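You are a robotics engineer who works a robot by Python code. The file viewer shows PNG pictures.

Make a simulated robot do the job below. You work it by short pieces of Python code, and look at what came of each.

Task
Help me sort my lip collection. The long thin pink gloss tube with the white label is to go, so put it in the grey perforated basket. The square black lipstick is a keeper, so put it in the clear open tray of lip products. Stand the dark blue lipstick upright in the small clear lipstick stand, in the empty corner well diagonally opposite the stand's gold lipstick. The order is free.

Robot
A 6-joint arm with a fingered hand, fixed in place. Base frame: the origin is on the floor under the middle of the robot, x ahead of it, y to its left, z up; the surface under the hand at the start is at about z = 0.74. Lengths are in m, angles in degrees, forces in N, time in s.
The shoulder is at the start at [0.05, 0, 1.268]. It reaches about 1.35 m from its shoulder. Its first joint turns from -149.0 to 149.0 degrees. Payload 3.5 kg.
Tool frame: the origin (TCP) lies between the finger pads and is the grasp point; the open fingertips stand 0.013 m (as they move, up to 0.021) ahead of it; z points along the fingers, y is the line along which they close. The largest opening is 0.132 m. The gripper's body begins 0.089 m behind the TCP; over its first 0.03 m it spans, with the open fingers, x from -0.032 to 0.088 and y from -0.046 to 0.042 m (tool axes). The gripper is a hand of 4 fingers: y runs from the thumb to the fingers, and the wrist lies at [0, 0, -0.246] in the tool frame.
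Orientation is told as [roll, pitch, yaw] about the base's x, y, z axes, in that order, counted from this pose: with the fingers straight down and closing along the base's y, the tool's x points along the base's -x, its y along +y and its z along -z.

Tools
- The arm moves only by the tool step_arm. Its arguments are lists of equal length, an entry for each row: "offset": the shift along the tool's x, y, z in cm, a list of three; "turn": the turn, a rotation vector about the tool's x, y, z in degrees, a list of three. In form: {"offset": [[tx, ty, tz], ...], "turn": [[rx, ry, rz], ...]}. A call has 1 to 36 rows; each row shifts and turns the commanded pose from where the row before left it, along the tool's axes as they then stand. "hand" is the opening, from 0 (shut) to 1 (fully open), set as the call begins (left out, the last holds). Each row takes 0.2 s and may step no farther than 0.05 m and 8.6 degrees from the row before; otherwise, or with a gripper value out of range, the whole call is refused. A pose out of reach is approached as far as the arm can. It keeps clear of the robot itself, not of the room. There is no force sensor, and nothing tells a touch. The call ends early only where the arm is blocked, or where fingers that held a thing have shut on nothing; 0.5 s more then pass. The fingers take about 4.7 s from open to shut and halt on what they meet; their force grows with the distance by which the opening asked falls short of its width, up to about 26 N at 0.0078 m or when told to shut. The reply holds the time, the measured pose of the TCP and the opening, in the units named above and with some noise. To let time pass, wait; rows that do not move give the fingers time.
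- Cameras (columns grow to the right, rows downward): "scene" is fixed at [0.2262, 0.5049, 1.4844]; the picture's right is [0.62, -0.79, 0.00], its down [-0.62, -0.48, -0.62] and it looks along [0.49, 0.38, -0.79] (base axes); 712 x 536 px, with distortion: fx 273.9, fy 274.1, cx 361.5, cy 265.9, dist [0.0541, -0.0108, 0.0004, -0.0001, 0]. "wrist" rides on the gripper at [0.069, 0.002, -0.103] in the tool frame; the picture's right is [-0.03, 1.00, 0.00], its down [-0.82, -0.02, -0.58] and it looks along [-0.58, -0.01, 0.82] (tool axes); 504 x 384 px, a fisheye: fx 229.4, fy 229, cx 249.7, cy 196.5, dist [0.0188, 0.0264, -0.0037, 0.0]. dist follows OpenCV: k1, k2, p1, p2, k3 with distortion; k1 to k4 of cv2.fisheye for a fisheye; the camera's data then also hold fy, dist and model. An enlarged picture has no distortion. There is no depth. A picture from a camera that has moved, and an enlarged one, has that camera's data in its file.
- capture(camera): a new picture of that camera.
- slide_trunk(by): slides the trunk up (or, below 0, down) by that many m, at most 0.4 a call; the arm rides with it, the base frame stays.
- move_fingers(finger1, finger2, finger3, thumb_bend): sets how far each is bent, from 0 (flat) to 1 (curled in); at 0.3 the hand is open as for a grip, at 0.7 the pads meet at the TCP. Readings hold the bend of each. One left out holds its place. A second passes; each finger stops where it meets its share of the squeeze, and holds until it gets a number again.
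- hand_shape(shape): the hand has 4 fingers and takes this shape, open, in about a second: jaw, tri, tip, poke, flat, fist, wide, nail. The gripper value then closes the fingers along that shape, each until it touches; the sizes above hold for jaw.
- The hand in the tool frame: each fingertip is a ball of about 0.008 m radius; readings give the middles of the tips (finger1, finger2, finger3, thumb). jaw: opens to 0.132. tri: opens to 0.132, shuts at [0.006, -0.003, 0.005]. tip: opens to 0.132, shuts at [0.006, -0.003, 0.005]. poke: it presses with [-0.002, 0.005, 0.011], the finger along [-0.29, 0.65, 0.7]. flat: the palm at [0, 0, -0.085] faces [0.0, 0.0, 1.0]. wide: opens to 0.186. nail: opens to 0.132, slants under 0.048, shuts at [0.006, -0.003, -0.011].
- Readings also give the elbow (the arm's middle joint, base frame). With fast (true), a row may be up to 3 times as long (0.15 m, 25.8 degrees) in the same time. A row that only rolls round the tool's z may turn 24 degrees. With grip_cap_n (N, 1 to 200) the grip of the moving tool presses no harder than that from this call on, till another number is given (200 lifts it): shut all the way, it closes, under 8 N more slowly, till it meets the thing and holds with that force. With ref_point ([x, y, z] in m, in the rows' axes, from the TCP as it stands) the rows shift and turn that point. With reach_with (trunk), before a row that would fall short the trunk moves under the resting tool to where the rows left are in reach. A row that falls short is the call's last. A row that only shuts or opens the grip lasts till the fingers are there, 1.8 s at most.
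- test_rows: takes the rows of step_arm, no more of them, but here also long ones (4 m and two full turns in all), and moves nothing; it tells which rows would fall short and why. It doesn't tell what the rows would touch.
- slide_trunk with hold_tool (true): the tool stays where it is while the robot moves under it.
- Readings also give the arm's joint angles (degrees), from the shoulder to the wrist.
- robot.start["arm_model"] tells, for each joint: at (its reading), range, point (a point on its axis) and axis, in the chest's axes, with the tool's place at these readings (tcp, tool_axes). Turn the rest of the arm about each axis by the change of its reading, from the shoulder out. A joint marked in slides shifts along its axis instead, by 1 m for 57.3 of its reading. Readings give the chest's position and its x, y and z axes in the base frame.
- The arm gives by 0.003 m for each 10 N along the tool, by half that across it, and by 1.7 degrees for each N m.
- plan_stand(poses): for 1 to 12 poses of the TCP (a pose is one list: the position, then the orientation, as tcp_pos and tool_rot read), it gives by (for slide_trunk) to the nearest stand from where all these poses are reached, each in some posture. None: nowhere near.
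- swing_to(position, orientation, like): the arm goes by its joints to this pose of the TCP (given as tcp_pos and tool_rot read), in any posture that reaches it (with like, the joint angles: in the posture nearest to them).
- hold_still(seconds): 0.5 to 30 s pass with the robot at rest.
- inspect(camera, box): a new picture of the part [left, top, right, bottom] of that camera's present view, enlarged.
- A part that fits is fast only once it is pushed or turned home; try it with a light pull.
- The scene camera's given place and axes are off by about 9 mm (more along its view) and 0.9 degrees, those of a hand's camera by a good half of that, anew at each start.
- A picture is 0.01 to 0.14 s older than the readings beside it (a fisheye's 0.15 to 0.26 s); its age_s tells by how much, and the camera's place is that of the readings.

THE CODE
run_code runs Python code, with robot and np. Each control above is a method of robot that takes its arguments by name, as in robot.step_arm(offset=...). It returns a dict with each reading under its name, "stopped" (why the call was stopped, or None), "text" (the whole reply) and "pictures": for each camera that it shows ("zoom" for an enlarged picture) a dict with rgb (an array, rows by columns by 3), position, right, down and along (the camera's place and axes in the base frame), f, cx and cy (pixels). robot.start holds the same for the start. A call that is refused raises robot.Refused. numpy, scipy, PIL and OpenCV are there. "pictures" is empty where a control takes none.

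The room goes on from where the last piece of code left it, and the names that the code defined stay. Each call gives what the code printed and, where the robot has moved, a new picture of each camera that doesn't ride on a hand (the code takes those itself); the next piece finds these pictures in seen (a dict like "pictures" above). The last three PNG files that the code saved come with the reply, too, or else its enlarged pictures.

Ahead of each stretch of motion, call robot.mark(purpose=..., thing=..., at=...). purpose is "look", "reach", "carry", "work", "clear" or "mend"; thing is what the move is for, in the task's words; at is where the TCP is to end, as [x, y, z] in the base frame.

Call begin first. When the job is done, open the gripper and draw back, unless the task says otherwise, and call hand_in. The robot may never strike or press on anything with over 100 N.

Request:
begin()

```text
The code runs in /workdir/runs/start0.
clock: 0.0
tcp_pos: [0.6778, 0.4384, 1.0215]
tool_rot: [0.0, 0.0, 0.0]
grip_width: 0.1321
shape: jaw
bend: [0.3, 0.3, 0.3, 0.3]
fingertips: [[0.0177, 0.0739, 0.005], [-0.018, 0.074, 0.0056], [-0.0181, -0.0746, 0.0047], [0.0176, -0.0739, 0.0048]]
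joint angles: [-35.0, 0.0, 8.1, 8.3, 0.0, -90.0, -55.0]
elbow: [0.595, 0.3834, 1.2693]
trunk travel left (down, up): [-0.933, 0.037]
chest position: [-0.0003, -0.0, 1.2672]
chest axes: [[1.0, 0.0, 0.0], [0.0, 1.0, 0.0], [0.0, 0.0, 1.0]]
at 0 s; pictures: scene
```

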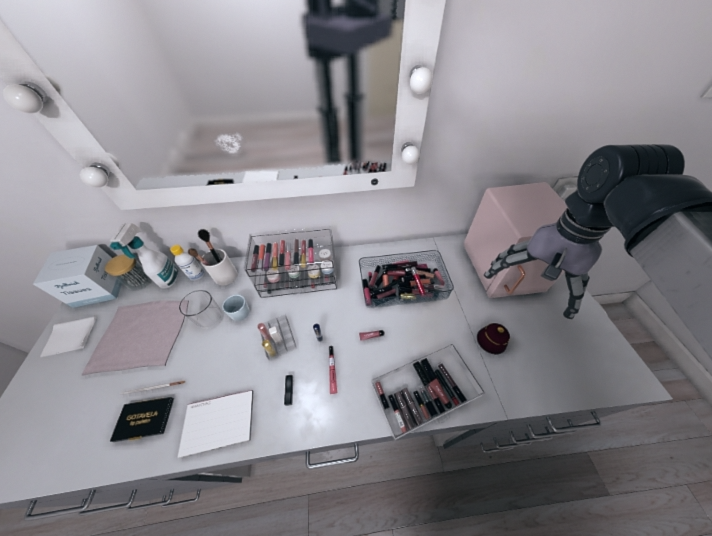

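```python
from PIL import Image
import cv2, json
print(robot.start.keys())
print(robot.start['arm_model'])
def save(p,name):
    Image.fromarray(np.asarray(p['rgb']).astype(np.uint8)).save(name)
z1=robot.inspect(camera='scene',box=[240,290,400,420])['pictures']['zoom']
z2=robot.inspect(camera='scene',box=[340,230,520,450])['pictures']['zoom']
z3=robot.inspect(camera='scene',box=[245,300,335,370])['pictures']['zoom']
print({k:v for k,v in z1.items() if k!='rgb'}, z1['rgb'].shape)
print({k:v for k,v in robot.start['pictures']['scene'].items() if k!='rgb'})
save(z1,'z1.png');save(z2,'z2.png');save(z3,'z3.png')
```

```text
dict_keys(['stopped', 'text', 'clock', 'tcp_pos', 'tool_rot', 'grip_width', 'shape', 'bend', 'fingertips', 'joint angles', 'elbow', 'trunk travel left (down, up)', 'chest position', 'chest axes', 'pictures', 'arm_model'])
{'at': [-34.96, 0.0, 8.13, 8.26, 0.0, -90.0, -55.04], 'range': [[-147.0, 147.0], [0.0, 0.0], [0.0, 18.0], [0.0, 18.0], [-164.0, 164.0], [-115.0, 115.0], [-172.0, 172.0]], 'point': [[0.05, 0.0, -0.11], [0.05, 0.0, 0.0], [0.4613, 0.2876, 0.0], [0.5959, 0.3817, 0.0], [0.5959, 0.3817, 0.0], [0.6779, 0.439, 0.0], [0.6779, 0.439, -0.065]], 'axis': [[0.0, 0.0, -1.0], [0.0, 0.0, 0.0], [0.8195, 0.5731, 0.0], [0.8195, 0.5731, 0.0], [0.8195, 0.5731, 0.0], [0.5731, -0.8195, 0.0], [0.0, 0.0, -1.0]], 'slides': [False, False, True, True, False, False, False], 'tcp': [0.6779, 0.439, -0.2463], 'tool_axes': [[-1.0, -0.0001, 0.0], [0.0, 1.0, 0.0], [0.0, 0.0, -1.0]]}
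{'position': array([0.2262, 0.5049, 1.4844]), 'right': array([ 0.6156, -0.7881,  0.    ]), 'down': array([-0.6195, -0.4839, -0.6181]), 'along': array([ 0.4871,  0.3805, -0.7861]), 'f': 1156.8, 'cx': 528.5, 'cy': -100.5, 'age_s': 0.114} (539, 712, 3)
{'position': array([0.2262, 0.5049, 1.4844]), 'right': array([ 0.6156, -0.7881,  0.    ]), 'down': array([-0.6195, -0.4839, -0.6181]), 'along': array([ 0.4871,  0.3805, -0.7861]), 'f': 273.9, 'cx': 361.5, 'cy': 265.9, 'fy': 274.1, 'dist': array([ 0.0541, -0.0108,  0.0004, -0.0001,  0.    ]), 'model': 'radial', 'age_s': 0.114}
at 0 s; pictures: z1.png, z2.png, z3.png
```

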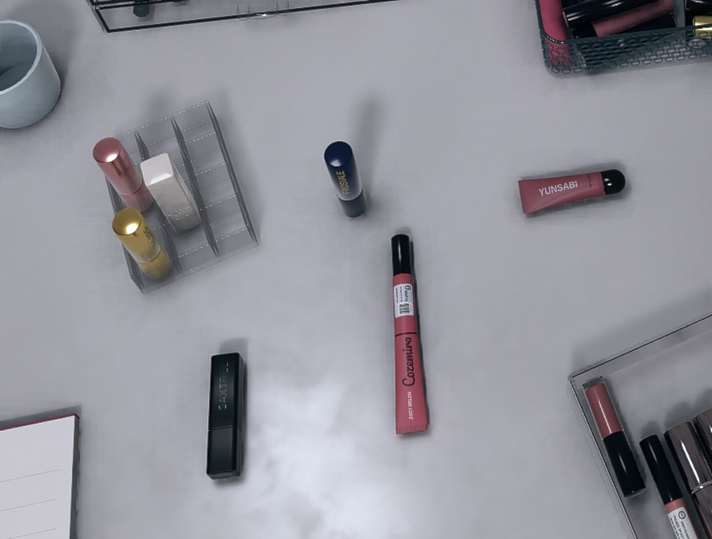

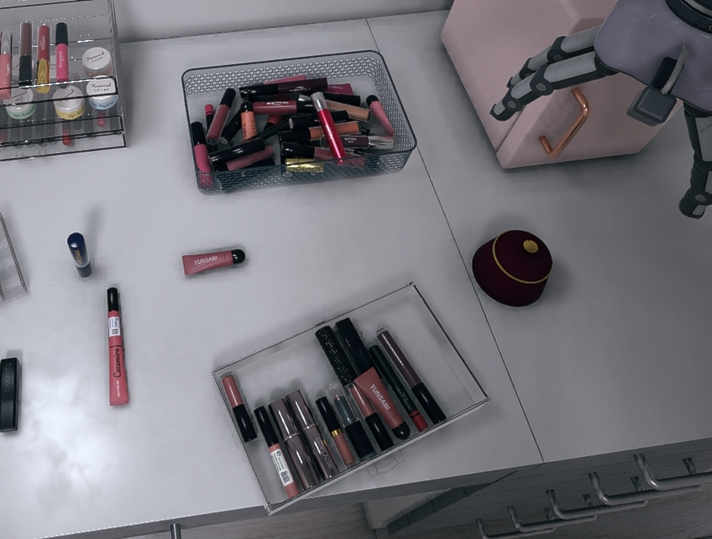

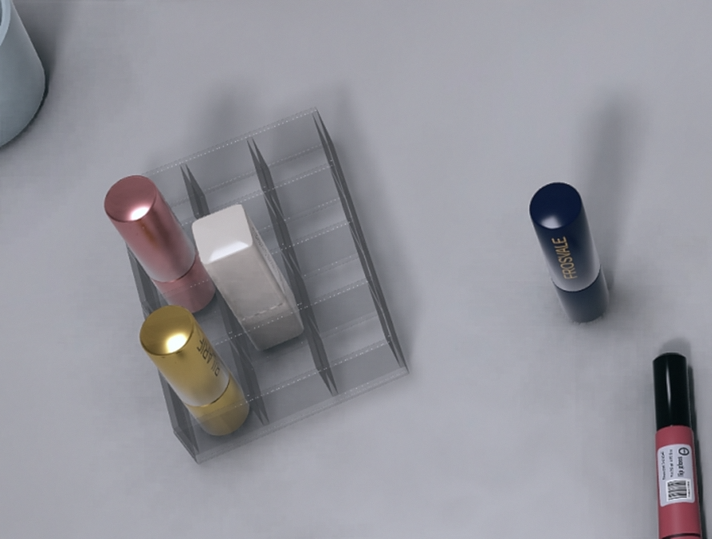

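```python
from scipy.spatial.transform import Rotation as Rot
def ray(p,u,v):
    if 'dist' in p and p.get('model')=='radial':
        K=np.array([[p['f'],0,p['cx']],[0,p['fy'],p['cy']],[0,0,1]])
        x,y=cv2.undistortPoints(np.array([[[u,v]]],float),K,np.array(p['dist'],float))[0,0]
    elif 'dist' in p:
        K=np.array([[p['f'],0,p['cx']],[0,p['fy'],p['cy']],[0,0,1]])
        x,y=cv2.fisheye.undistortPoints(np.array([[[u,v]]],float),K,np.array(p['dist'],float)[:4])[0,0]
    else:
        x=(u-p['cx'])/p['f'];y=(v-p['cy'])/p['f']
    d=p['right']*x+p['down']*y+p['along']
    return np.array(p['position']),d/np.linalg.norm(d)
def onz(p,u,v,z):
    o,d=ray(p,u,v); return o+d*(z-o[2])/d[2]
def proj(p,X):
    d=np.array(X)-p['position']; c=np.array([d@p['right'],d@p['down'],d@p['along']])
    if 'dist' in p:
        K=np.array([[p['f'],0,p['cx']],[0,p['fy'],p['cy']],[0,0,1]])
        if p.get('model')=='radial':
            return cv2.projectPoints(c.reshape(1,1,3),np.zeros(3),np.zeros(3),K,np.array(p['dist'],float))[0][0,0]
        return cv2.fisheye.projectPoints(c.reshape(1,1,3),np.zeros(3),np.zeros(3),K,np.array(p['dist'],float)[:4])[0][0,0]
    return np.array([p['cx']+p['f']*c[0]/c[2],p['cy']+p['f']*c[1]/c[2]])
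np.set_printoptions(precision=4,suppress=True)
for n,(u,v,z) in dict(gloss_cap=(400,236,.748),gloss_tail=(412,433,.742),blk_a=(227,354,.76),blk_b=(222,475,.76),blue_base=(354,208,.74),yun_a=(520,197,.74),yun_b=(624,181,.748),
   st_fl=(142,292,.74),st_fr=(258,243,.74)).items():
    print(n,onz(z1,u,v,z))
for z in (.80,.81,.82,.83): print(z,onz(z3,556,203,z),onz(z3,166,329,z),onz(z3,130,198,z))
print(onz(z3,586,305,.74),onz(z3,222,413,.743),onz(z3,190,295,.743))
for z in (.74,.77,.79,.81):
  print('basket',z,[onz(z2,u,v,z) for u,v in [(182,70),(378,50),(417,148),(195,174)]])
  print('tray',z,[onz(z2,u,v,z) for u,v in [(212,373),(412,283),(489,400),(269,514)]])
z4=robot.inspect(camera='scene',box=[250,308,310,366])['pictures']['zoom']
z5=robot.inspect(camera='scene',box=[365,335,495,445])['pictures']['zoom']
w0=robot.capture(camera='wrist')['pictures']['wrist']
save(z4,'z4.png');save(z5,'z5.png');save(w0,'w0.png')
print({k:v for k,v in w0.items() if k!='rgb'})
```

```text
gloss_cap [0.408  0.7544 0.748 ]
gloss_tail [0.3228 0.669  0.742 ]
blk_a [0.2848 0.7835 0.76  ]
blk_b [0.2367 0.7358 0.76  ]
blue_base [0.4055 0.7948 0.74  ]
yun_a [0.4808 0.7111 0.74  ]
yun_b [0.5306 0.6603 0.748 ]
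st_fl [0.2794 0.8634 0.74  ]
st_fr [0.3484 0.8282 0.74  ]
0.8 [0.4124 0.8052 0.8   ] [0.2983 0.8766 0.8   ] [0.322  0.9241 0.8   ]
0.81 [0.4097 0.8008 0.81  ] [0.2973 0.8711 0.81  ] [0.3206 0.918  0.81  ]
0.82 [0.407  0.7964 0.82  ] [0.2962 0.8657 0.82  ] [0.3192 0.9119 0.82  ]
0.83 [0.4043 0.7921 0.83  ] [0.2952 0.8603 0.83  ] [0.3178 0.9057 0.83  ]
[0.406  0.7945 0.74  ] [0.2962 0.8674 0.743 ] [0.3184 0.9108 0.743 ]
basket 0.74 [array([0.7098, 0.8936, 0.74  ]), array([0.9144, 0.6931, 0.74  ]), array([0.7942, 0.5718, 0.74  ]), array([0.5859, 0.7749, 0.74  ])]
tray 0.74 [array([0.4061, 0.6138, 0.74  ]), array([0.6239, 0.4938, 0.74  ]), array([0.5589, 0.3752, 0.74  ]), array([0.3379, 0.4966, 0.74  ])]
basket 0.77 [array([0.6903, 0.878 , 0.77  ]), array([0.8867, 0.6855, 0.77  ]), array([0.7713, 0.5691, 0.77  ]), array([0.5714, 0.764 , 0.77  ])]
tray 0.77 [array([0.3988, 0.6094, 0.77  ]), array([0.6078, 0.4943, 0.77  ]), array([0.5455, 0.3805, 0.77  ]), array([0.3334, 0.497 , 0.77  ])]
basket 0.79 [array([0.6773, 0.8675, 0.79  ]), array([0.8682, 0.6804, 0.79  ]), array([0.756 , 0.5673, 0.79  ]), array([0.5618, 0.7567, 0.79  ])]
tray 0.79 [array([0.394 , 0.6065, 0.79  ]), array([0.5972, 0.4946, 0.79  ]), array([0.5365, 0.384 , 0.79  ]), array([0.3304, 0.4972, 0.79  ])]
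basket 0.81 [array([0.6643, 0.8571, 0.81  ]), array([0.8497, 0.6754, 0.81  ]), array([0.7408, 0.5655, 0.81  ]), array([0.5521, 0.7495, 0.81  ])]
tray 0.81 [array([0.3892, 0.6035, 0.81  ]), array([0.5865, 0.4949, 0.81  ]), array([0.5276, 0.3874, 0.81  ]), array([0.3274, 0.4974, 0.81  ])]
{'position': array([0.6085, 0.4408, 1.1239]), 'right': array([0.026 , 0.9997, 0.0009]), 'down': array([ 0.8156, -0.0217,  0.5781]), 'along': array([ 0.5779, -0.0143, -0.8159]), 'f': 229.4, 'cx': 249.7, 'cy': 196.5, 'fy': 229.0, 'dist': array([ 0.0188,  0.0264, -0.0037,  0.    ]), 'model': 'fisheye', 'age_s': 0.223}
at 0 s; pictures: z4.png, z5.png, w0.png
```

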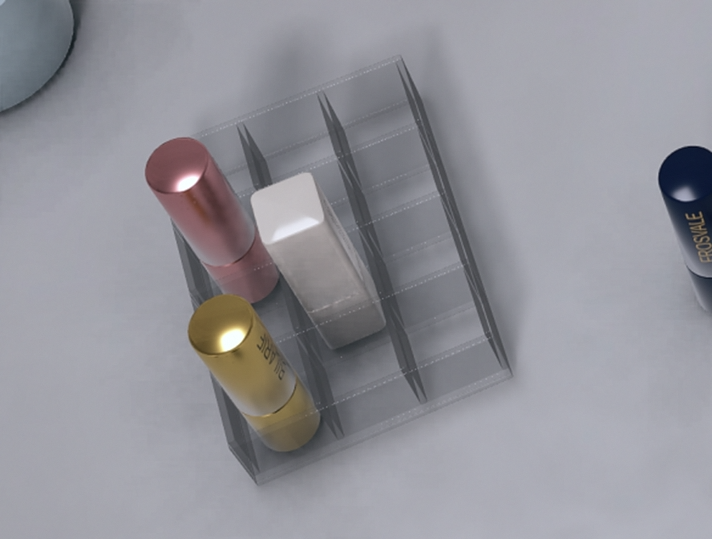

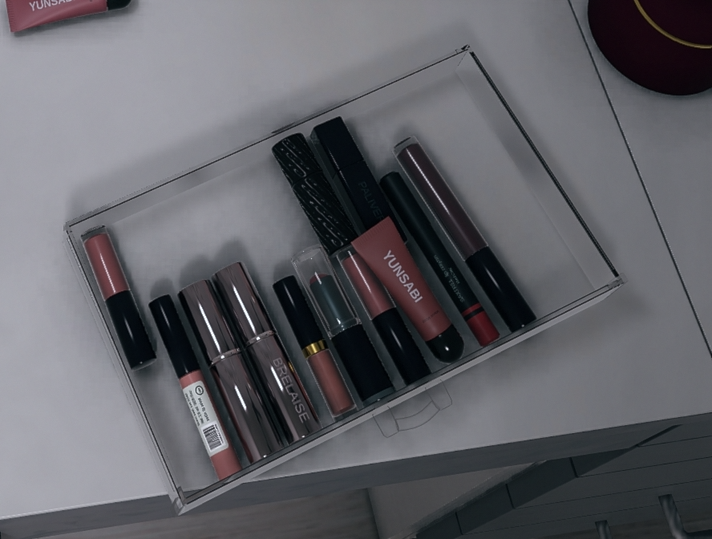

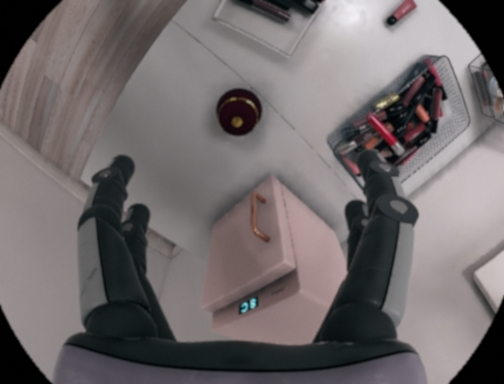

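```python
for dz in (2,5,10,25):
    r=robot.test_rows(offset=[[0,0,dz]],turn=[[0,0,0]]); print(dz,r['text'])
r=robot.test_rows(offset=[[31,27,10]],turn=[[0,0,-45]]); print(r['text'])
print(robot.plan_stand(poses=[[0.365,0.712,0.75,0,0,45],[0.365,0.712,0.90,0,0,45]])['text'])
print(robot.plan_stand(poses=[[0.365,0.712,0.75,0,0,45]])['text'])
z6=robot.inspect(camera='scene',box=[470,150,660,330])['pictures']['zoom']
z7=robot.inspect(camera='scene',box=[350,240,462,320])['pictures']['zoom']
w0z=robot.inspect(camera='wrist',box=[60,0,480,330])['pictures']['zoom']
save(z6,'z6.png');save(z7,'z7.png');save(w0z,'w0z.png')
print({k:v for k,v in w0z.items() if k!='rgb'},w0z['rgb'].shape)
```

```text
2 would fall short: row 1 (row 1: the arm can't take that pose from this posture; short by 0.02 m and 0.0 degrees; no clear posture reaches the last pose from here; with reach_with the robot looks for a place from which the rows are in reach)
fingertips at the last pose, as now bent (base frame): [[0.66, 0.513, 0.997], [0.696, 0.513, 0.997], [0.696, 0.365, 0.997], [0.66, 0.365, 0.997]]
5 would fall short: row 1 (row 1: the arm can't take that pose from this posture; short by 0.049 m and 0.0 degrees; the last pose is in reach with the trunk moved by -0.05 m; with reach_with the robot looks for a place from which the rows are in reach)
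fingertips at the last pose, as now bent (base frame): [[0.66, 0.513, 0.967], [0.696, 0.513, 0.967], [0.696, 0.365, 0.967], [0.66, 0.365, 0.967]]
10 would fall short: row 1 (row 1: the arm can't take that pose from this posture; short by 0.099 m and 0.0 degrees; the last pose is in reach with the trunk moved by -0.1 m; with reach_with the robot looks for a place from which the rows are in reach)
fingertips at the last pose, as now bent (base frame): [[0.66, 0.513, 0.917], [0.696, 0.513, 0.917], [0.696, 0.365, 0.917], [0.66, 0.365, 0.917]]
25 would fall short: row 1 (row 1: the arm can't take that pose from this posture; short by 0.249 m and 0.0 degrees; the last pose is in reach with the trunk moved by -0.25 m; with reach_with the robot looks for a place from which the rows are in reach)
fingertips at the last pose, as now bent (base frame): [[0.66, 0.513, 0.767], [0.696, 0.513, 0.767], [0.696, 0.365, 0.767], [0.66, 0.365, 0.767]]
would fall short: row 1 (row 1: the arm can't take that pose from this posture; short by 0.417 m and 44.0 degrees; the last pose is in reach with the trunk moved by -0.1 m; with reach_with the robot looks for a place from which the rows are in reach)
fingertips at the last pose, as now bent (base frame): [[0.303, 0.749, 0.917], [0.328, 0.774, 0.917], [0.433, 0.669, 0.917], [0.407, 0.644, 0.917]]
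by: None
by: None
{'position': array([0.6085, 0.4408, 1.1239]), 'right': array([0.026 , 0.9997, 0.0009]), 'down': array([ 0.8156, -0.0217,  0.5781]), 'along': array([ 0.5779, -0.0143, -0.8159]), 'f': 117.5, 'cx': 251.8, 'cy': 251.8, 'age_s': 0.223} (504, 504, 3)
at 0 s; pictures: scene, z6.png, z7.png, w0z.png
```

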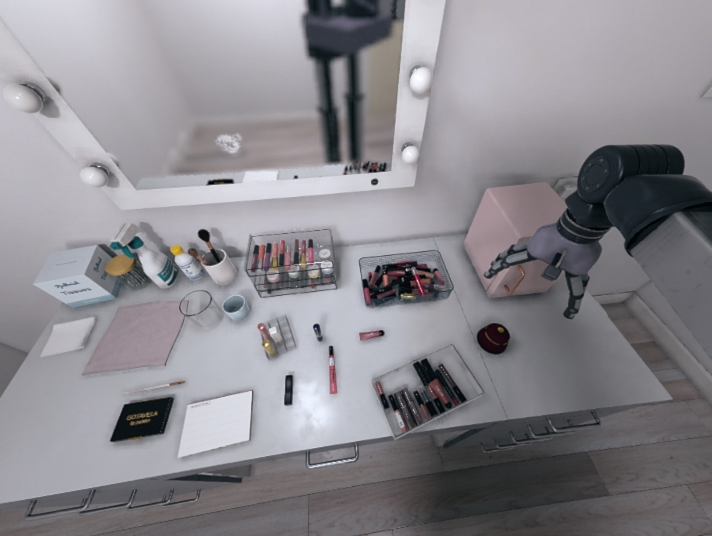

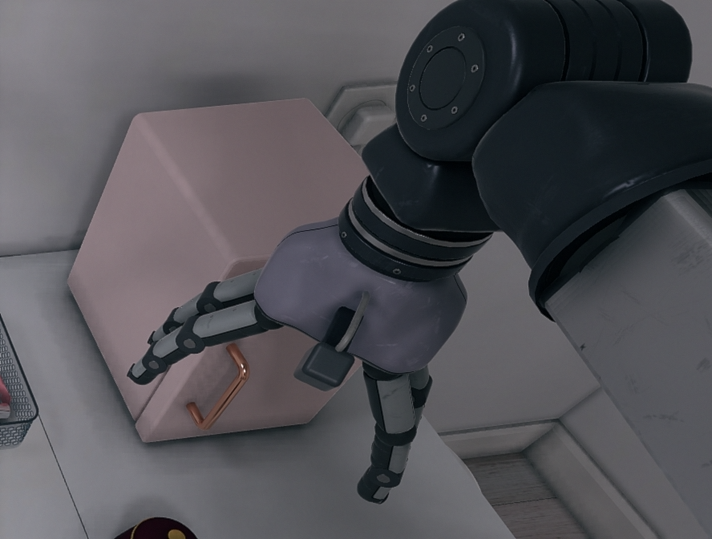

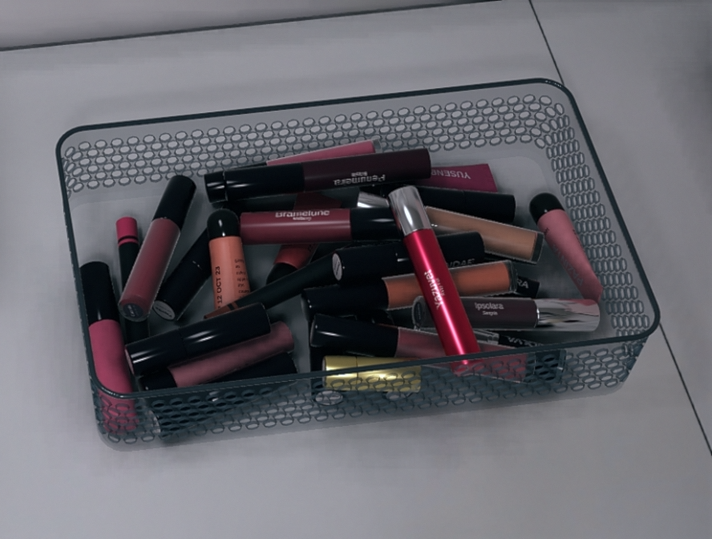

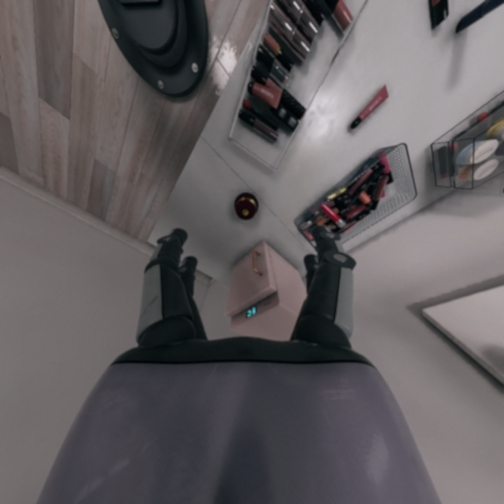

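```python
r=robot.test_rows(offset=[[0,0,0.2]]*20,turn=[[0,0,0]]*20); print(r['text'])
r=robot.test_rows(offset=[[31,27,0]],turn=[[0,0,-45]]); print(r['text'])
r=robot.test_rows(offset=[[3.1,2.7,0]]*10,turn=[[0,0,0]]*10); print(r['text'])
r=robot.test_rows(offset=[[3.1,2.7,0.3]]*10,turn=[[0,0,0]]*10); print(r['text'])
for z in (0.7715,0.7615,0.7515,0.7215):
    print(z,robot.plan_stand(poses=[[0.365,0.712,z,0,0,45]])['text'])
print([m for m in dir(robot) if not m.startswith('_')])
# triangulate a few things between scene and wrist
def tri(obs):
    A=np.zeros((3,3));b=np.zeros(3)
    for p,u,v in obs:
        o,d=ray(p,u,v);M=np.eye(3)-np.outer(d,d);A+=M;b+=M@o
    X=np.linalg.solve(A,b)
    res=[np.linalg.norm(np.cross(X-ray(p,u,v)[0],ray(p,u,v)[1])) for p,u,v in obs]
    return X,np.round(res,4)
wa=robot.inspect(camera='wrist',box=[320,45,480,205])['pictures']['zoom']
wb=robot.inspect(camera='wrist',box=[200,0,430,140])['pictures']['zoom']
save(wa,'wa.png');save(wb,'wb.png')
for p in (wa,wb):print({k:v for k,v in p.items() if k!='rgb'},p['rgb'].shape)
```

```text
would fall short: row 2, 4, 6, 8, 10, 12, 14, 16, 18, 20 (row 2: the arm can't take that pose from this posture; short by 0.004 m and 0.0 degrees; no clear posture reaches the last pose from here; with reach_with the robot looks for a place from which the rows are in reach)
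fingertips at the last pose, as now bent (base frame): [[0.66, 0.513, 0.977], [0.696, 0.513, 0.977], [0.696, 0.365, 0.977], [0.66, 0.365, 0.977]]
every row is in reach
fingertips at the last pose, as now bent (base frame): [[0.303, 0.749, 1.017], [0.328, 0.774, 1.017], [0.433, 0.669, 1.017], [0.407, 0.644, 1.017]]
every row is in reach
fingertips at the last pose, as now bent (base frame): [[0.35, 0.783, 1.017], [0.386, 0.783, 1.017], [0.386, 0.635, 1.017], [0.35, 0.635, 1.017]]
would fall short: row 2, 3, 4, 5, 6, 7, 9 (row 2: the arm can't take that pose from this posture; short by 0.041 m and 0.0 degrees; no clear posture reaches the last pose from here; with reach_with the robot looks for a place from which the rows are in reach)
fingertips at the last pose, as now bent (base frame): [[0.35, 0.783, 0.987], [0.386, 0.783, 0.987], [0.386, 0.635, 0.987], [0.35, 0.635, 0.987]]
0.7715 by: None
0.7615 by: None
0.7515 by: None
0.7215 by: -0.3
['Refused', 'start']
{'position': array([0.6085, 0.4408, 1.1239]), 'right': array([0.026 , 0.9997, 0.0009]), 'down': array([ 0.8156, -0.0217,  0.5781]), 'along': array([ 0.5779, -0.0143, -0.8159]), 'f': 229.3, 'cx': 12.1, 'cy': 491.5, 'age_s': 0.223} (504, 504, 3)
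{'position': array([0.6085, 0.4408, 1.1239]), 'right': array([0.026 , 0.9997, 0.0009]), 'down': array([ 0.8156, -0.0217,  0.5781]), 'along': array([ 0.5779, -0.0143, -0.8159]), 'f': 310.7, 'cx': 88.5, 'cy': 518.2, 'age_s': 0.223} (504, 504, 3)
at 0 s; pictures: scene, wa.png, wb.png
```

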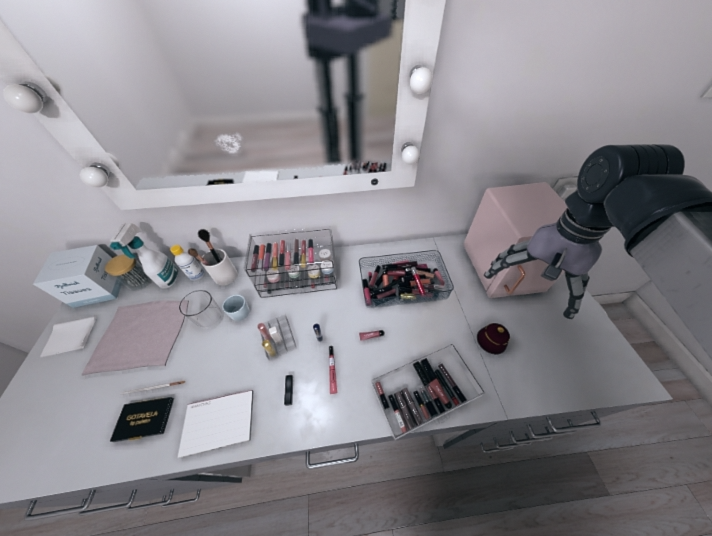

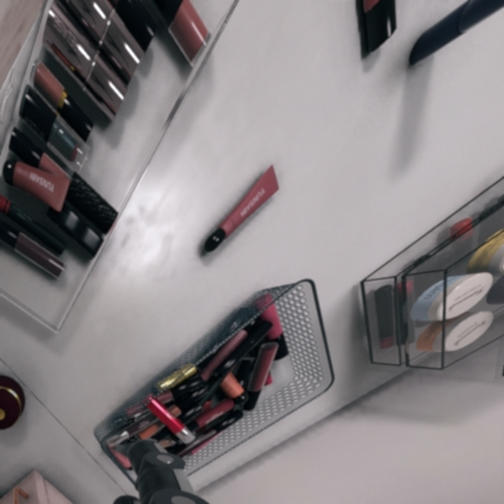

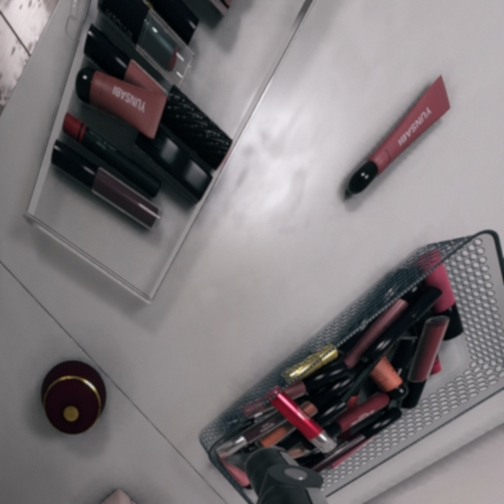

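```python
print('yun',tri([(z1,518,181),(wb,450,107)]),tri([(z1,523,214),(wb,441,74)]))
print('tray',tri([(z5,467,47),(wb,150,301)]),tri([(z5,622,281),(wb,25,216)]))
print('bell',tri([(z2,531,246),(wb,71,413)]))
print('redcap',tri([(z7,402,192),(wb,331,449)]), tri([(z7,464,368),(wb,274,393)]))
print('gold',tri([(z7,324,373),(wb,336,352)]),tri([(z7,421,374),(wb,285,378)]))
print('basket corner',tri([(z7,100,392),(wb,490,231)]),tri([(z7,655,330),(wb,201,437)]))
print('basket corner2',tri([(z7,62,137),(wa,331,386)]))
print('blue base',tri([(z3,586,308),(wa,416,58)]))
print('gloss cap',tri([(z3,670,357),(wa,378,44)]))
```

```text
yun (array([0.4921, 0.7232, 0.7393]), array([0.0041, 0.0041])) (array([0.4757, 0.7063, 0.7388]), array([0.0044, 0.0044]))
tray (array([0.6115, 0.4968, 0.7656]), array([0.0025, 0.0025])) (array([0.5501, 0.3841, 0.7613]), array([0.0047, 0.0047]))
bell (array([0.7001, 0.4178, 0.8131]), array([0.0036, 0.0036]))
redcap (array([0.7508, 0.7064, 0.7954]), array([0.0029, 0.0029])) (array([0.6943, 0.6349, 0.774 ]), array([0.0036, 0.0036]))
gold (array([0.6569, 0.6888, 0.7659]), array([0.0049, 0.0049])) (array([0.6834, 0.6498, 0.7634]), array([0.0014, 0.0014]))
basket corner (array([0.5707, 0.7589, 0.7883]), array([0.0043, 0.0043])) (array([0.7359, 0.5626, 0.8066]), array([0.0065, 0.0065]))
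basket corner2 (array([0.6794, 0.8658, 0.7891]), array([0.0037, 0.0037]))
blue base (array([0.4137, 0.8063, 0.7249]), array([0.0076, 0.0076]))
gloss cap (array([0.4133, 0.7612, 0.736 ]), array([0.0034, 0.0034]))
at 0 s; pictures: none, as the robot has not moved
```

```python
def rectify(p,c,z,half=0.1,n=800,ang=0,grid=0.02):
    # top-down view; picture up = direction ang (deg)
    a=np.radians(ang);up=np.array([np.cos(a),np.sin(a),0]);rt=np.array([np.sin(a),-np.cos(a),0])
    s=(np.arange(n)-n/2)*2*half/n
    U,V=np.meshgrid(s,-s)
    X=np.array([c[0],c[1],z])+U[...,None]*rt+V[...,None]*up
    d=X-p['position'];x=d@p['right'];y=d@p['down'];w=d@p['along']
    im=cv2.remap(np.asarray(p['rgb']).astype(np.uint8),(p['cx']+p['f']*x/w).astype(np.float32),(p['cy']+p['f']*y/w).astype(np.float32),cv2.INTER_CUBIC)
    if grid:
        for gx in np.arange(-int(half/grid),int(half/grid)+1)*grid:
            for gy in np.arange(-int(half/grid),int(half/grid)+1)*grid:
                cv2.circle(im,(int(round(n/2+gx*n/2/half)),int(round(n/2+gy*n/2/half))),1,(0,255,0),-1)
    f=lambda u,v: np.array([c[0],c[1],z])+(u-n/2)*2*half/n*rt-(v-n/2)*2*half/n*up
    return im,f
im,f=rectify(z5,(0.472,0.495),0.75,half=0.15,n=900,ang=62)
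Image.fromarray(im).save('tray.png')
im,f2=rectify(z1,(0.34,0.77),0.75,half=0.15,n=900,ang=45)
Image.fromarray(im).save('mid.png')
R0=np.diag([-1.,1,-1])
def Rof(rot): return Rot.from_euler('xyz',rot,degrees=True).as_matrix()@R0
S=dict(pos=np.array(robot.start['tcp_pos'],float),rot=np.array(robot.start['tool_rot'],float))
def upd(r,show=True):
    S['pos']=np.array(r['tcp_pos'],float);S['rot']=np.array(r['tool_rot'],float);S['r']=r
    if show: print(r['text'])
def level_rows(xy,yaw,vmax=0.04,wmax=7.5,nmin=2):
    p0=S['pos'].copy();p1=np.array([xy[0],xy[1],p0[2]]);y0=S['rot'][2]
    n=int(max(nmin,np.ceil(1.5*np.linalg.norm(p1-p0)/vmax),np.ceil(1.5*abs(yaw-y0)/wmax)))
    t=np.linspace(0,1,n+1);s=3*t**2-2*t**3
    off=[];tr=[]
    for i in range(n):
        R=Rof([0,0,y0+(yaw-y0)*s[i]])
        o=R.T@((p1-p0)*(s[i+1]-s[i]))*100
        off.append([float(o[0]),float(o[1]),0.0]);tr.append([0.,0.,float(-(yaw-y0)*(s[i+1]-s[i]))])
    return dict(offset=off,turn=tr)
rows=level_rows((0.368,0.715),45)
print(len(rows['offset']),robot.test_rows(**rows)['text'])
```

```text
16 every row is in reach
fingertips at the last pose, as now bent (base frame): [[0.303, 0.755, 1.017], [0.328, 0.781, 1.017], [0.433, 0.676, 1.017], [0.408, 0.651, 1.017]]
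at 0 s; pictures: scene, tray.png, mid.png
```

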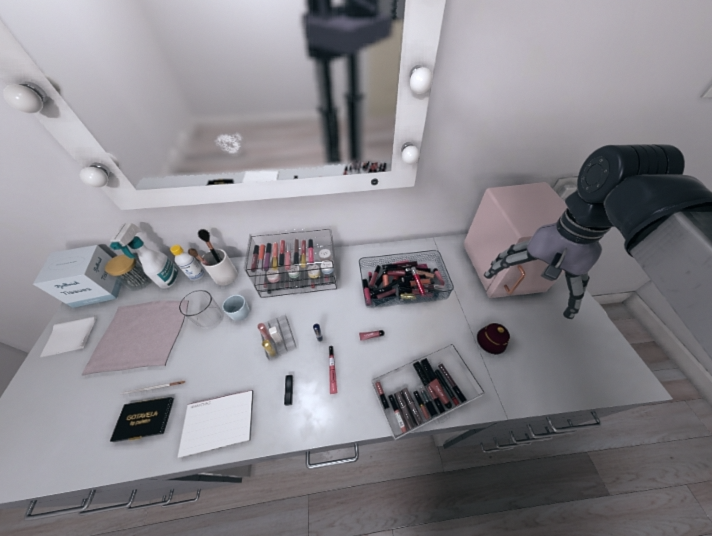

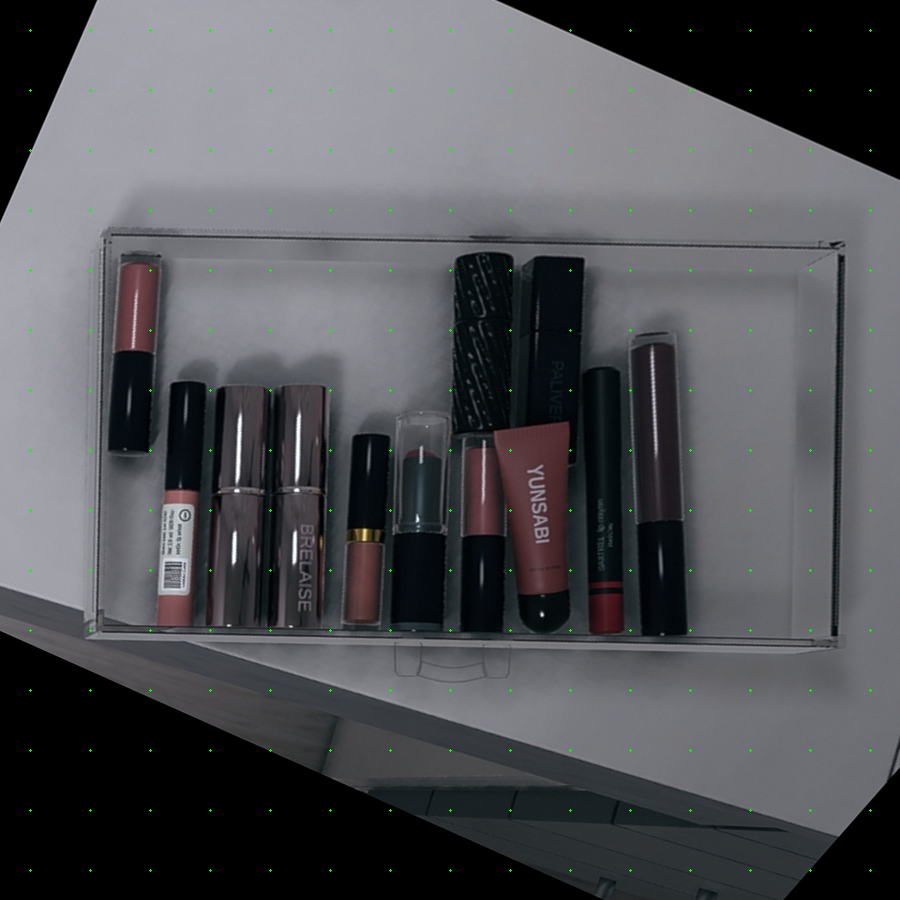

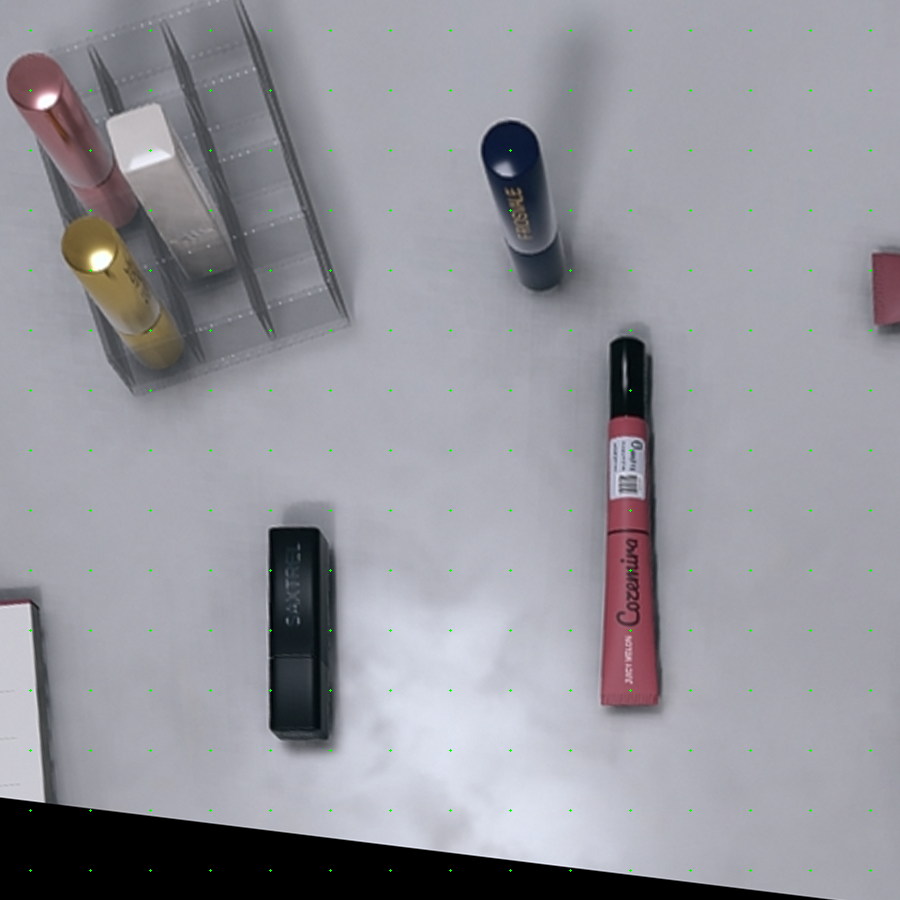

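```python
g=f2(629,508);print(g)
print(onz(wa,378,50,0.746),onz(z3,670,357,0.746))
robot.mark(purpose='reach',thing='long thin pink gloss tube',at=[0.371,0.714,0.755])
r=robot.step_arm(**level_rows((0.371,0.714),45.5),hand=0.32);upd(r)
P={}
def shot(tag,boxes,cam='wrist',savef=True):
    out=[]
    for i,b in enumerate(boxes):
        p=robot.capture(camera=cam)['pictures'][cam] if b is None else robot.inspect(camera=cam,box=[int(x) for x in b])['pictures']['zoom']
        p['tcp']=S['pos'].copy();p['rot']=S['rot'].copy();p['cam']=cam;p['tips']=np.array(S['r']['fingertips'])
        n=f'{tag}{i}';P[n]=p
        if savef: save(p,n+'.png')
        out.append(p)
    return out
_=shot('a',[None,[170,20,330,180]])
```

```text
[0.3685 0.7141 0.75  ]
[0.4221 0.7589 0.746 ] [0.4087 0.7548 0.746 ]
clock: 3.3
tcp_pos: [0.3907, 0.6957, 1.0225]
tool_rot: [-0.2, 0.1, 42.2]
grip_width: 0.043
shape: jaw
bend: [0.57, 0.57, 0.57, 0.57]
fingertips: [[0.0182, 0.0289, 0.0045], [-0.0183, 0.0292, 0.0054], [-0.018, -0.0288, 0.0045], [0.0179, -0.0291, 0.0054]]
joint angles: [-63.9, 0.0, 8.4, 8.5, -0.2, -90.1, -68.4]
elbow: [0.3464, 0.6059, 1.2666]
out of reach, approached as far as the arm can: row 14 (row 14: the arm can't take that pose from this posture; short by 0.01 m and 1.0 degrees)
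joints allow a turn about the tool's z of: [240.0, -100.0]
trunk travel left (down, up): [-0.933, 0.037]
chest position: [-0.0003, -0.0001, 1.2672]
chest axes: [[1.0, 0.0001, 0.0], [-0.0001, 1.0, 0.0001], [0.0, -0.0001, 1.0]]
at 3 s; pictures: scene, a0.png, a1.png
```

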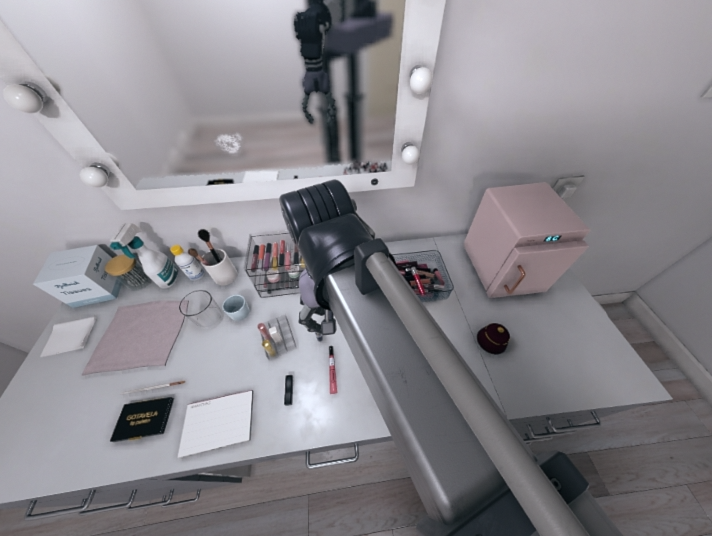

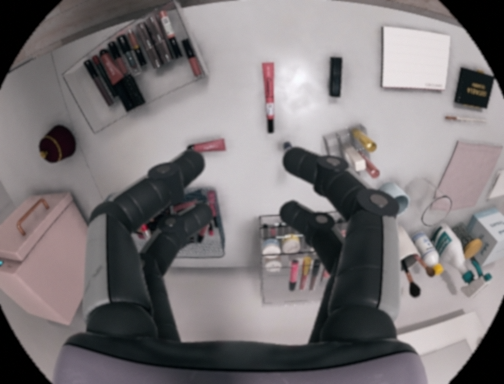

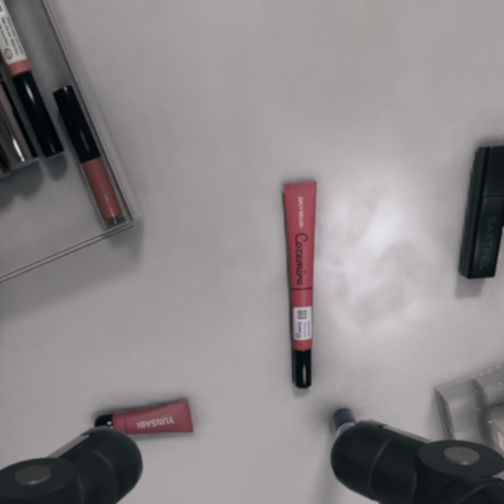

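```python
r=robot.capture(camera='wrist');print(r.keys());print(r['text'])
for i in range(4):
    p=robot.capture(camera='wrist')['pictures']['wrist'];print(p['position'],p['along'],p['right'])
_=shot('b',[[315,110,395,190],[55,0,225,140],[250,45,355,145]])
print(robot.test_rows(**level_rows((0.371,0.714),45.5))['text'])
a1=P['a1']
print(onz(a1,302,386,0.746),onz(a1,300,182,0.744))
print(tri([(a1,316,181),(z1,396,434)]),tri([(a1,284,183),(z1,428,431)]))
print(tri([(a1,188,400),(wb,441,74)]),tri([(a1,193,431),(wb,450,107)]))
print(tri([(a1,188,400),(z1,523,214)]),tri([(a1,193,431),(z1,518,181)]))
```

```text
dict_keys(['stopped', 'text', 'taken', 'pictures'])
taken
[0.3401 0.6506 1.1245] [ 0.4381  0.3757 -0.8166] [-0.6549  0.7557 -0.0035]
[0.3401 0.6506 1.1245] [ 0.4381  0.3757 -0.8166] [-0.6549  0.7557 -0.0035]
[0.3401 0.6506 1.1245] [ 0.4381  0.3757 -0.8166] [-0.6549  0.7557 -0.0035]
[0.3401 0.6506 1.1245] [ 0.4381  0.3757 -0.8166] [-0.6549  0.7557 -0.0035]
every row is in reach
fingertips at the last pose, as now bent (base frame): [[0.339, 0.723, 1.014], [0.364, 0.749, 1.014], [0.405, 0.708, 1.014], [0.38, 0.683, 1.014]]
[0.4174 0.7633 0.746 ] [0.3319 0.6794 0.744 ]
(array([0.3236, 0.6914, 0.6787]), array([0.0009, 0.0009])) (array([0.3384, 0.6763, 0.6764]), array([0.0005, 0.0005]))
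(array([0.4789, 0.7091, 0.7422]), array([0.0007, 0.0007])) (array([0.4952, 0.7261, 0.7425]), array([0.001, 0.001]))
(array([0.4916, 0.7153, 0.6961]), array([0.0045, 0.0045])) (array([0.5025, 0.7296, 0.7149]), array([0.0049, 0.0049]))
at 3 s; pictures: scene, b0.png, b1.png, b2.png
```

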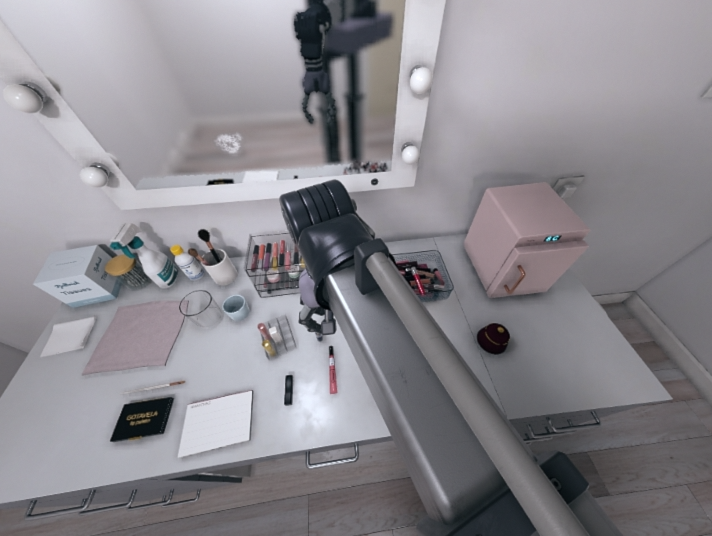

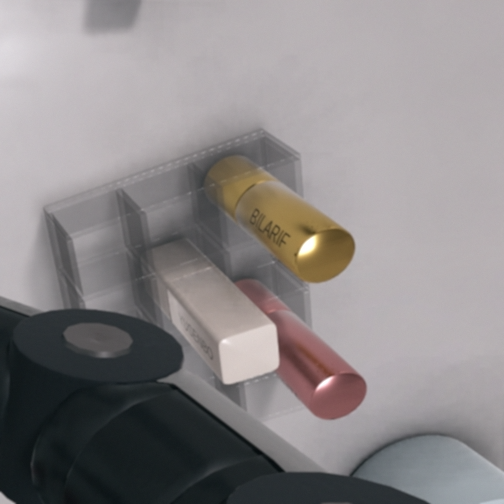

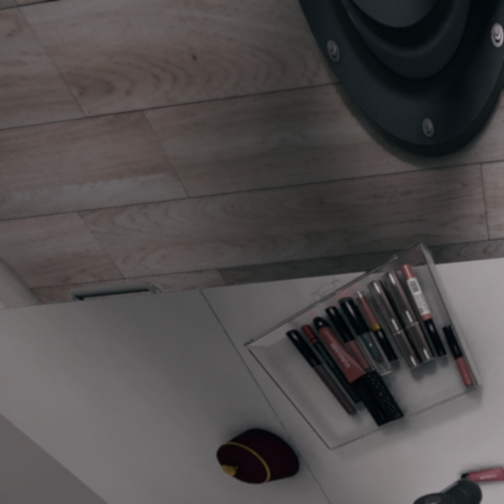

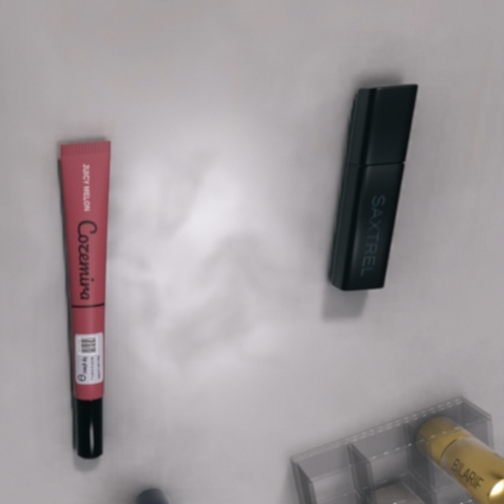

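```python
import re,ast
def tips_of(r):
    m=re.search(r'\(base frame\): (\[\[.*\]\])',r['text']);return np.array(ast.literal_eval(m.group(1)))
def cmd_pose():
    L=3.5;cols=[];cs=[]
    for k in range(3):
        o=[0,0,0];o[k]=L*100
        a=tips_of(robot.test_rows(offset=[o],turn=[[0,0,0]])).mean(0)
        o[k]=-L*100
        b=tips_of(robot.test_rows(offset=[o],turn=[[0,0,0]])).mean(0)
        cols.append((a-b)/2/L);cs.append((a+b)/2)
    R=Rot.from_matrix(np.array(cols).T).as_matrix()
    p=np.mean(cs,0)-R@np.array(S['r']['fingertips']).mean(0)
    return p,R
r=robot.test_rows(offset=[[0,0,0]],turn=[[0,0,0]]);print(r)
import time;t=time.time()
p,R=cmd_pose();print(p,Rot.from_matrix(R@R0.T).as_euler('xyz',degrees=True),time.time()-t)
```

```text
{'stopped': None, 'text': 'every row is in reach\nfingertips at the last pose, as now bent (base frame): [[0.359, 0.707, 1.014], [0.385, 0.731, 1.014], [0.425, 0.688, 1.014], [0.398, 0.664, 1.014]]', 'every row is in reach': '', 'fingertips at the last pose, as now bent (base frame)': [[0.359, 0.707, 1.014], [0.385, 0.731, 1.014], [0.425, 0.688, 1.014], [0.398, 0.664, 1.014]], 'pictures': {}}
Traceback (most recent call last):
  File "code9", line 18, in <module>
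    p,R=cmd_pose();print(p,Rot.from_matrix(R@R0.T).as_euler('xyz',degrees=True),time.time()-t)
        ~~~~~~~~^^
  File "code9", line 9, in cmd_pose
    a=tips_of(robot.test_rows(offset=[o],turn=[[0,0,0]])).mean(0)
              ~~~~~~~~~~~~~~~^^^^^^^^^^^^^^^^^^^^^^^^^^^
Refused: 350.0 is not a number from -150 to 150
at 3 s; pictures: scene
```

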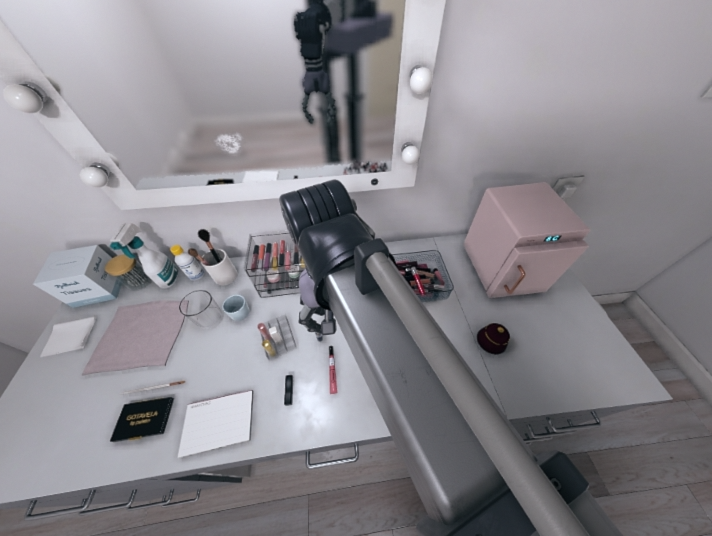

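```python
def cmd_pose():
    L=1.5;cols=[];cs=[]
    for k in range(3):
        o=[0,0,0];o[k]=L*100
        a=tips_of(robot.test_rows(offset=[o],turn=[[0,0,0]])).mean(0)
        o[k]=-L*100
        b=tips_of(robot.test_rows(offset=[o],turn=[[0,0,0]])).mean(0)
        cols.append((a-b)/2/L);cs.append((a+b)/2)
    R=Rot.from_matrix(np.array(cols).T).as_matrix()
    p=np.mean(cs,0)-R@np.array(S['r']['fingertips']).mean(0)
    return p,R
t=time.time()
p,R=cmd_pose();print(p,Rot.from_matrix(R@R0.T).as_euler('xyz',degrees=True),time.time()-t)
```

```text
[0.3918 0.6974 1.0189] [-0.0016 -0.0018 42.3893] 4.838270425796509
at 3 s; pictures: scene
```

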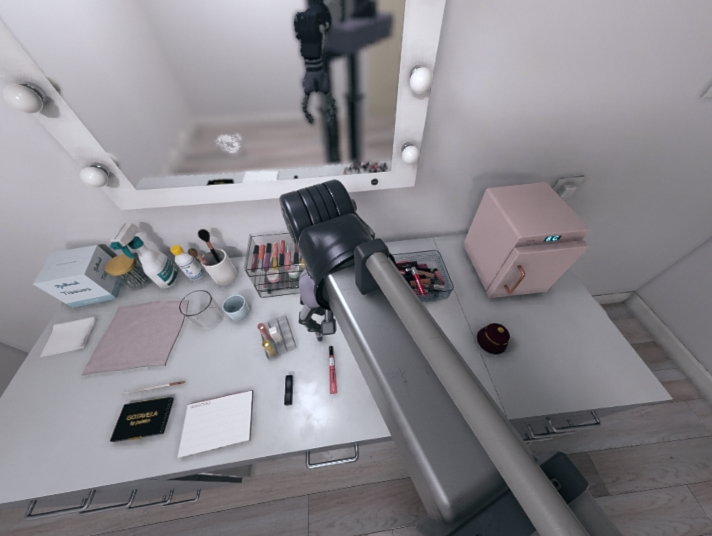

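```python
for dz in (-1,-0.7,-0.6,-0.5,-0.4,-0.3,-0.2,-0.1,0.1,0.2,0.3,0.4,1):
    r=robot.test_rows(offset=[[0,0,dz]],turn=[[0,0,0]]);print(dz,r['text'][:140].split('\n')[0],tips_of(r)[0,2])
```

```text
-1 would fall short: row 1 (row 1: the arm can't take that pose from this posture; short by 0.01 m and 0.0 degrees; no clear posture reaches th 1.024
-0.7 would fall short: row 1 (row 1: the arm can't take that pose from this posture; short by 0.007 m and 0.0 degrees; no clear posture reaches t 1.021
-0.6 would fall short: row 1 (row 1: the arm can't take that pose from this posture; short by 0.006 m and 0.0 degrees; no clear posture reaches t 1.02
-0.5 would fall short: row 1 (row 1: the arm can't take that pose from this posture; short by 0.004 m and 0.0 degrees; no clear posture reaches t 1.019
-0.4 would fall short: row 1 (row 1: the arm can't take that pose from this posture; short by 0.003 m and 0.0 degrees; another posture of the arm 1.018
-0.3 every row is in reach 1.017
-0.2 every row is in reach 1.016
-0.1 every row is in reach 1.015
0.1 every row is in reach 1.013
0.2 every row is in reach 1.012
0.3 would fall short: row 1 (row 1: the arm can't take that pose from this posture; short by 0.004 m and 0.0 degrees; no clear posture reaches t 1.011
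0.4 would fall short: row 1 (row 1: the arm can't take that pose from this posture; short by 0.005 m and 0.0 degrees; no clear posture reaches t 1.01
1 would fall short: row 1 (row 1: the arm can't take that pose from this posture; short by 0.01 m and 0.0 degrees; no clear posture reaches th 1.004
at 3 s; pictures: scene
```

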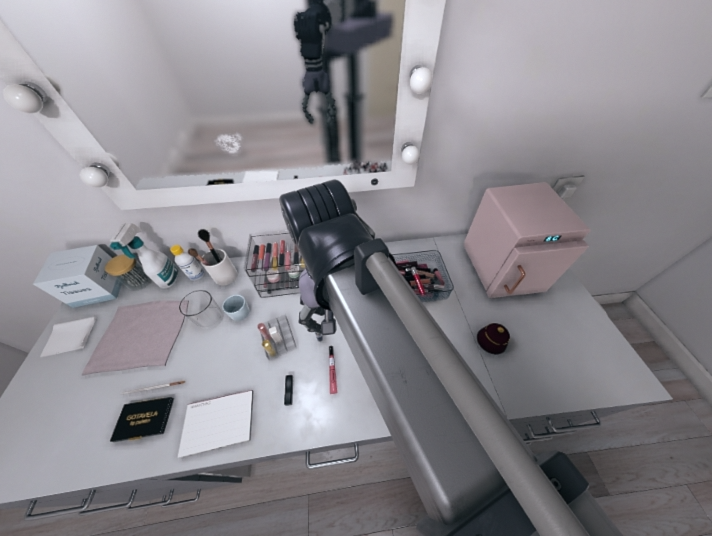

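```python
pc,Rc=p,R
def zwin(xy,yaw,pc,Rc,rng=np.arange(-6,6.1,1.5)):
    y0=Rot.from_matrix(Rc@R0.T).as_euler('xyz',degrees=True)[2]
    ok=[]
    for dz in rng:
        o=Rc.T@(np.array([xy[0],xy[1],pc[2]+dz/1000])-pc)*100
        r=robot.test_rows(offset=[o.tolist()],turn=[[0,0,float(-(yaw-y0))]])
        if r['text'].startswith('every'): ok.append(float(dz))
    return ok
for n,xy,yaw in [('start',(0.678,0.438),0),('basket',(0.70,0.75),-40),('gloss',(0.375,0.722),45),('stand',(0.38,0.92),45),('tray',(0.56,0.45),-28)]:
    print(n,zwin(xy,yaw,pc,Rc,np.arange(-5,5.1,1)))
```

```text
start [3.0, 4.0, 5.0]
basket [2.0, 3.0, 4.0, 5.0]
gloss [-2.0, -1.0, 0.0, 1.0, 2.0]
stand [2.0, 3.0, 4.0, 5.0]
tray [2.0, 3.0, 4.0, 5.0]
at 3 s; pictures: scene
```

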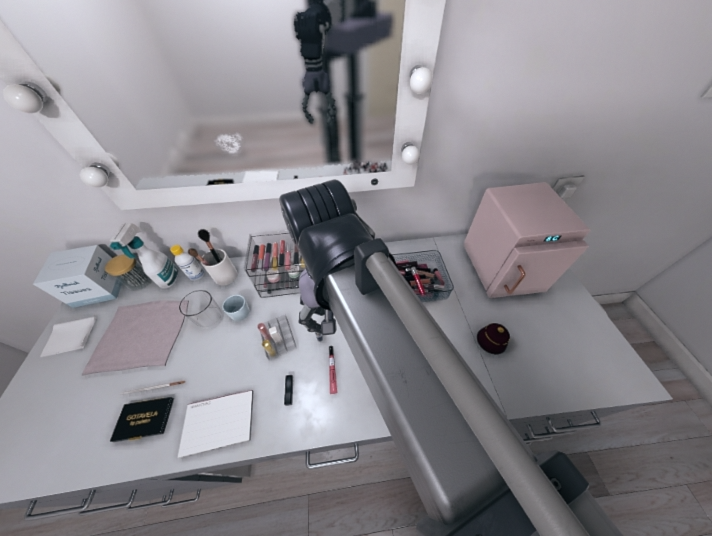

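```python
t=time.time()
for n,xy,yaw in [('5cm',(0.44,0.70),42.4),('10cm',(0.49,0.71),42.4),('20cm',(0.59,0.73),42.4),('basket',(0.70,0.75),42.4),('black',(0.27,0.77),42.4)]:
    print(n,zwin(xy,yaw,pc,Rc,np.arange(-3,10.1,1)))
print(time.time()-t)
```

```text
5cm [-2.0, -1.0, 0.0, 1.0, 2.0]
10cm [-2.0, -1.0, 0.0, 1.0, 2.0]
20cm [2.0, 3.0, 4.0, 5.0]
basket [2.0, 3.0, 4.0, 5.0, 6.0]
black [0.0, 1.0, 2.0, 3.0, 4.0]
12.566634178161621
at 3 s; pictures: scene
```

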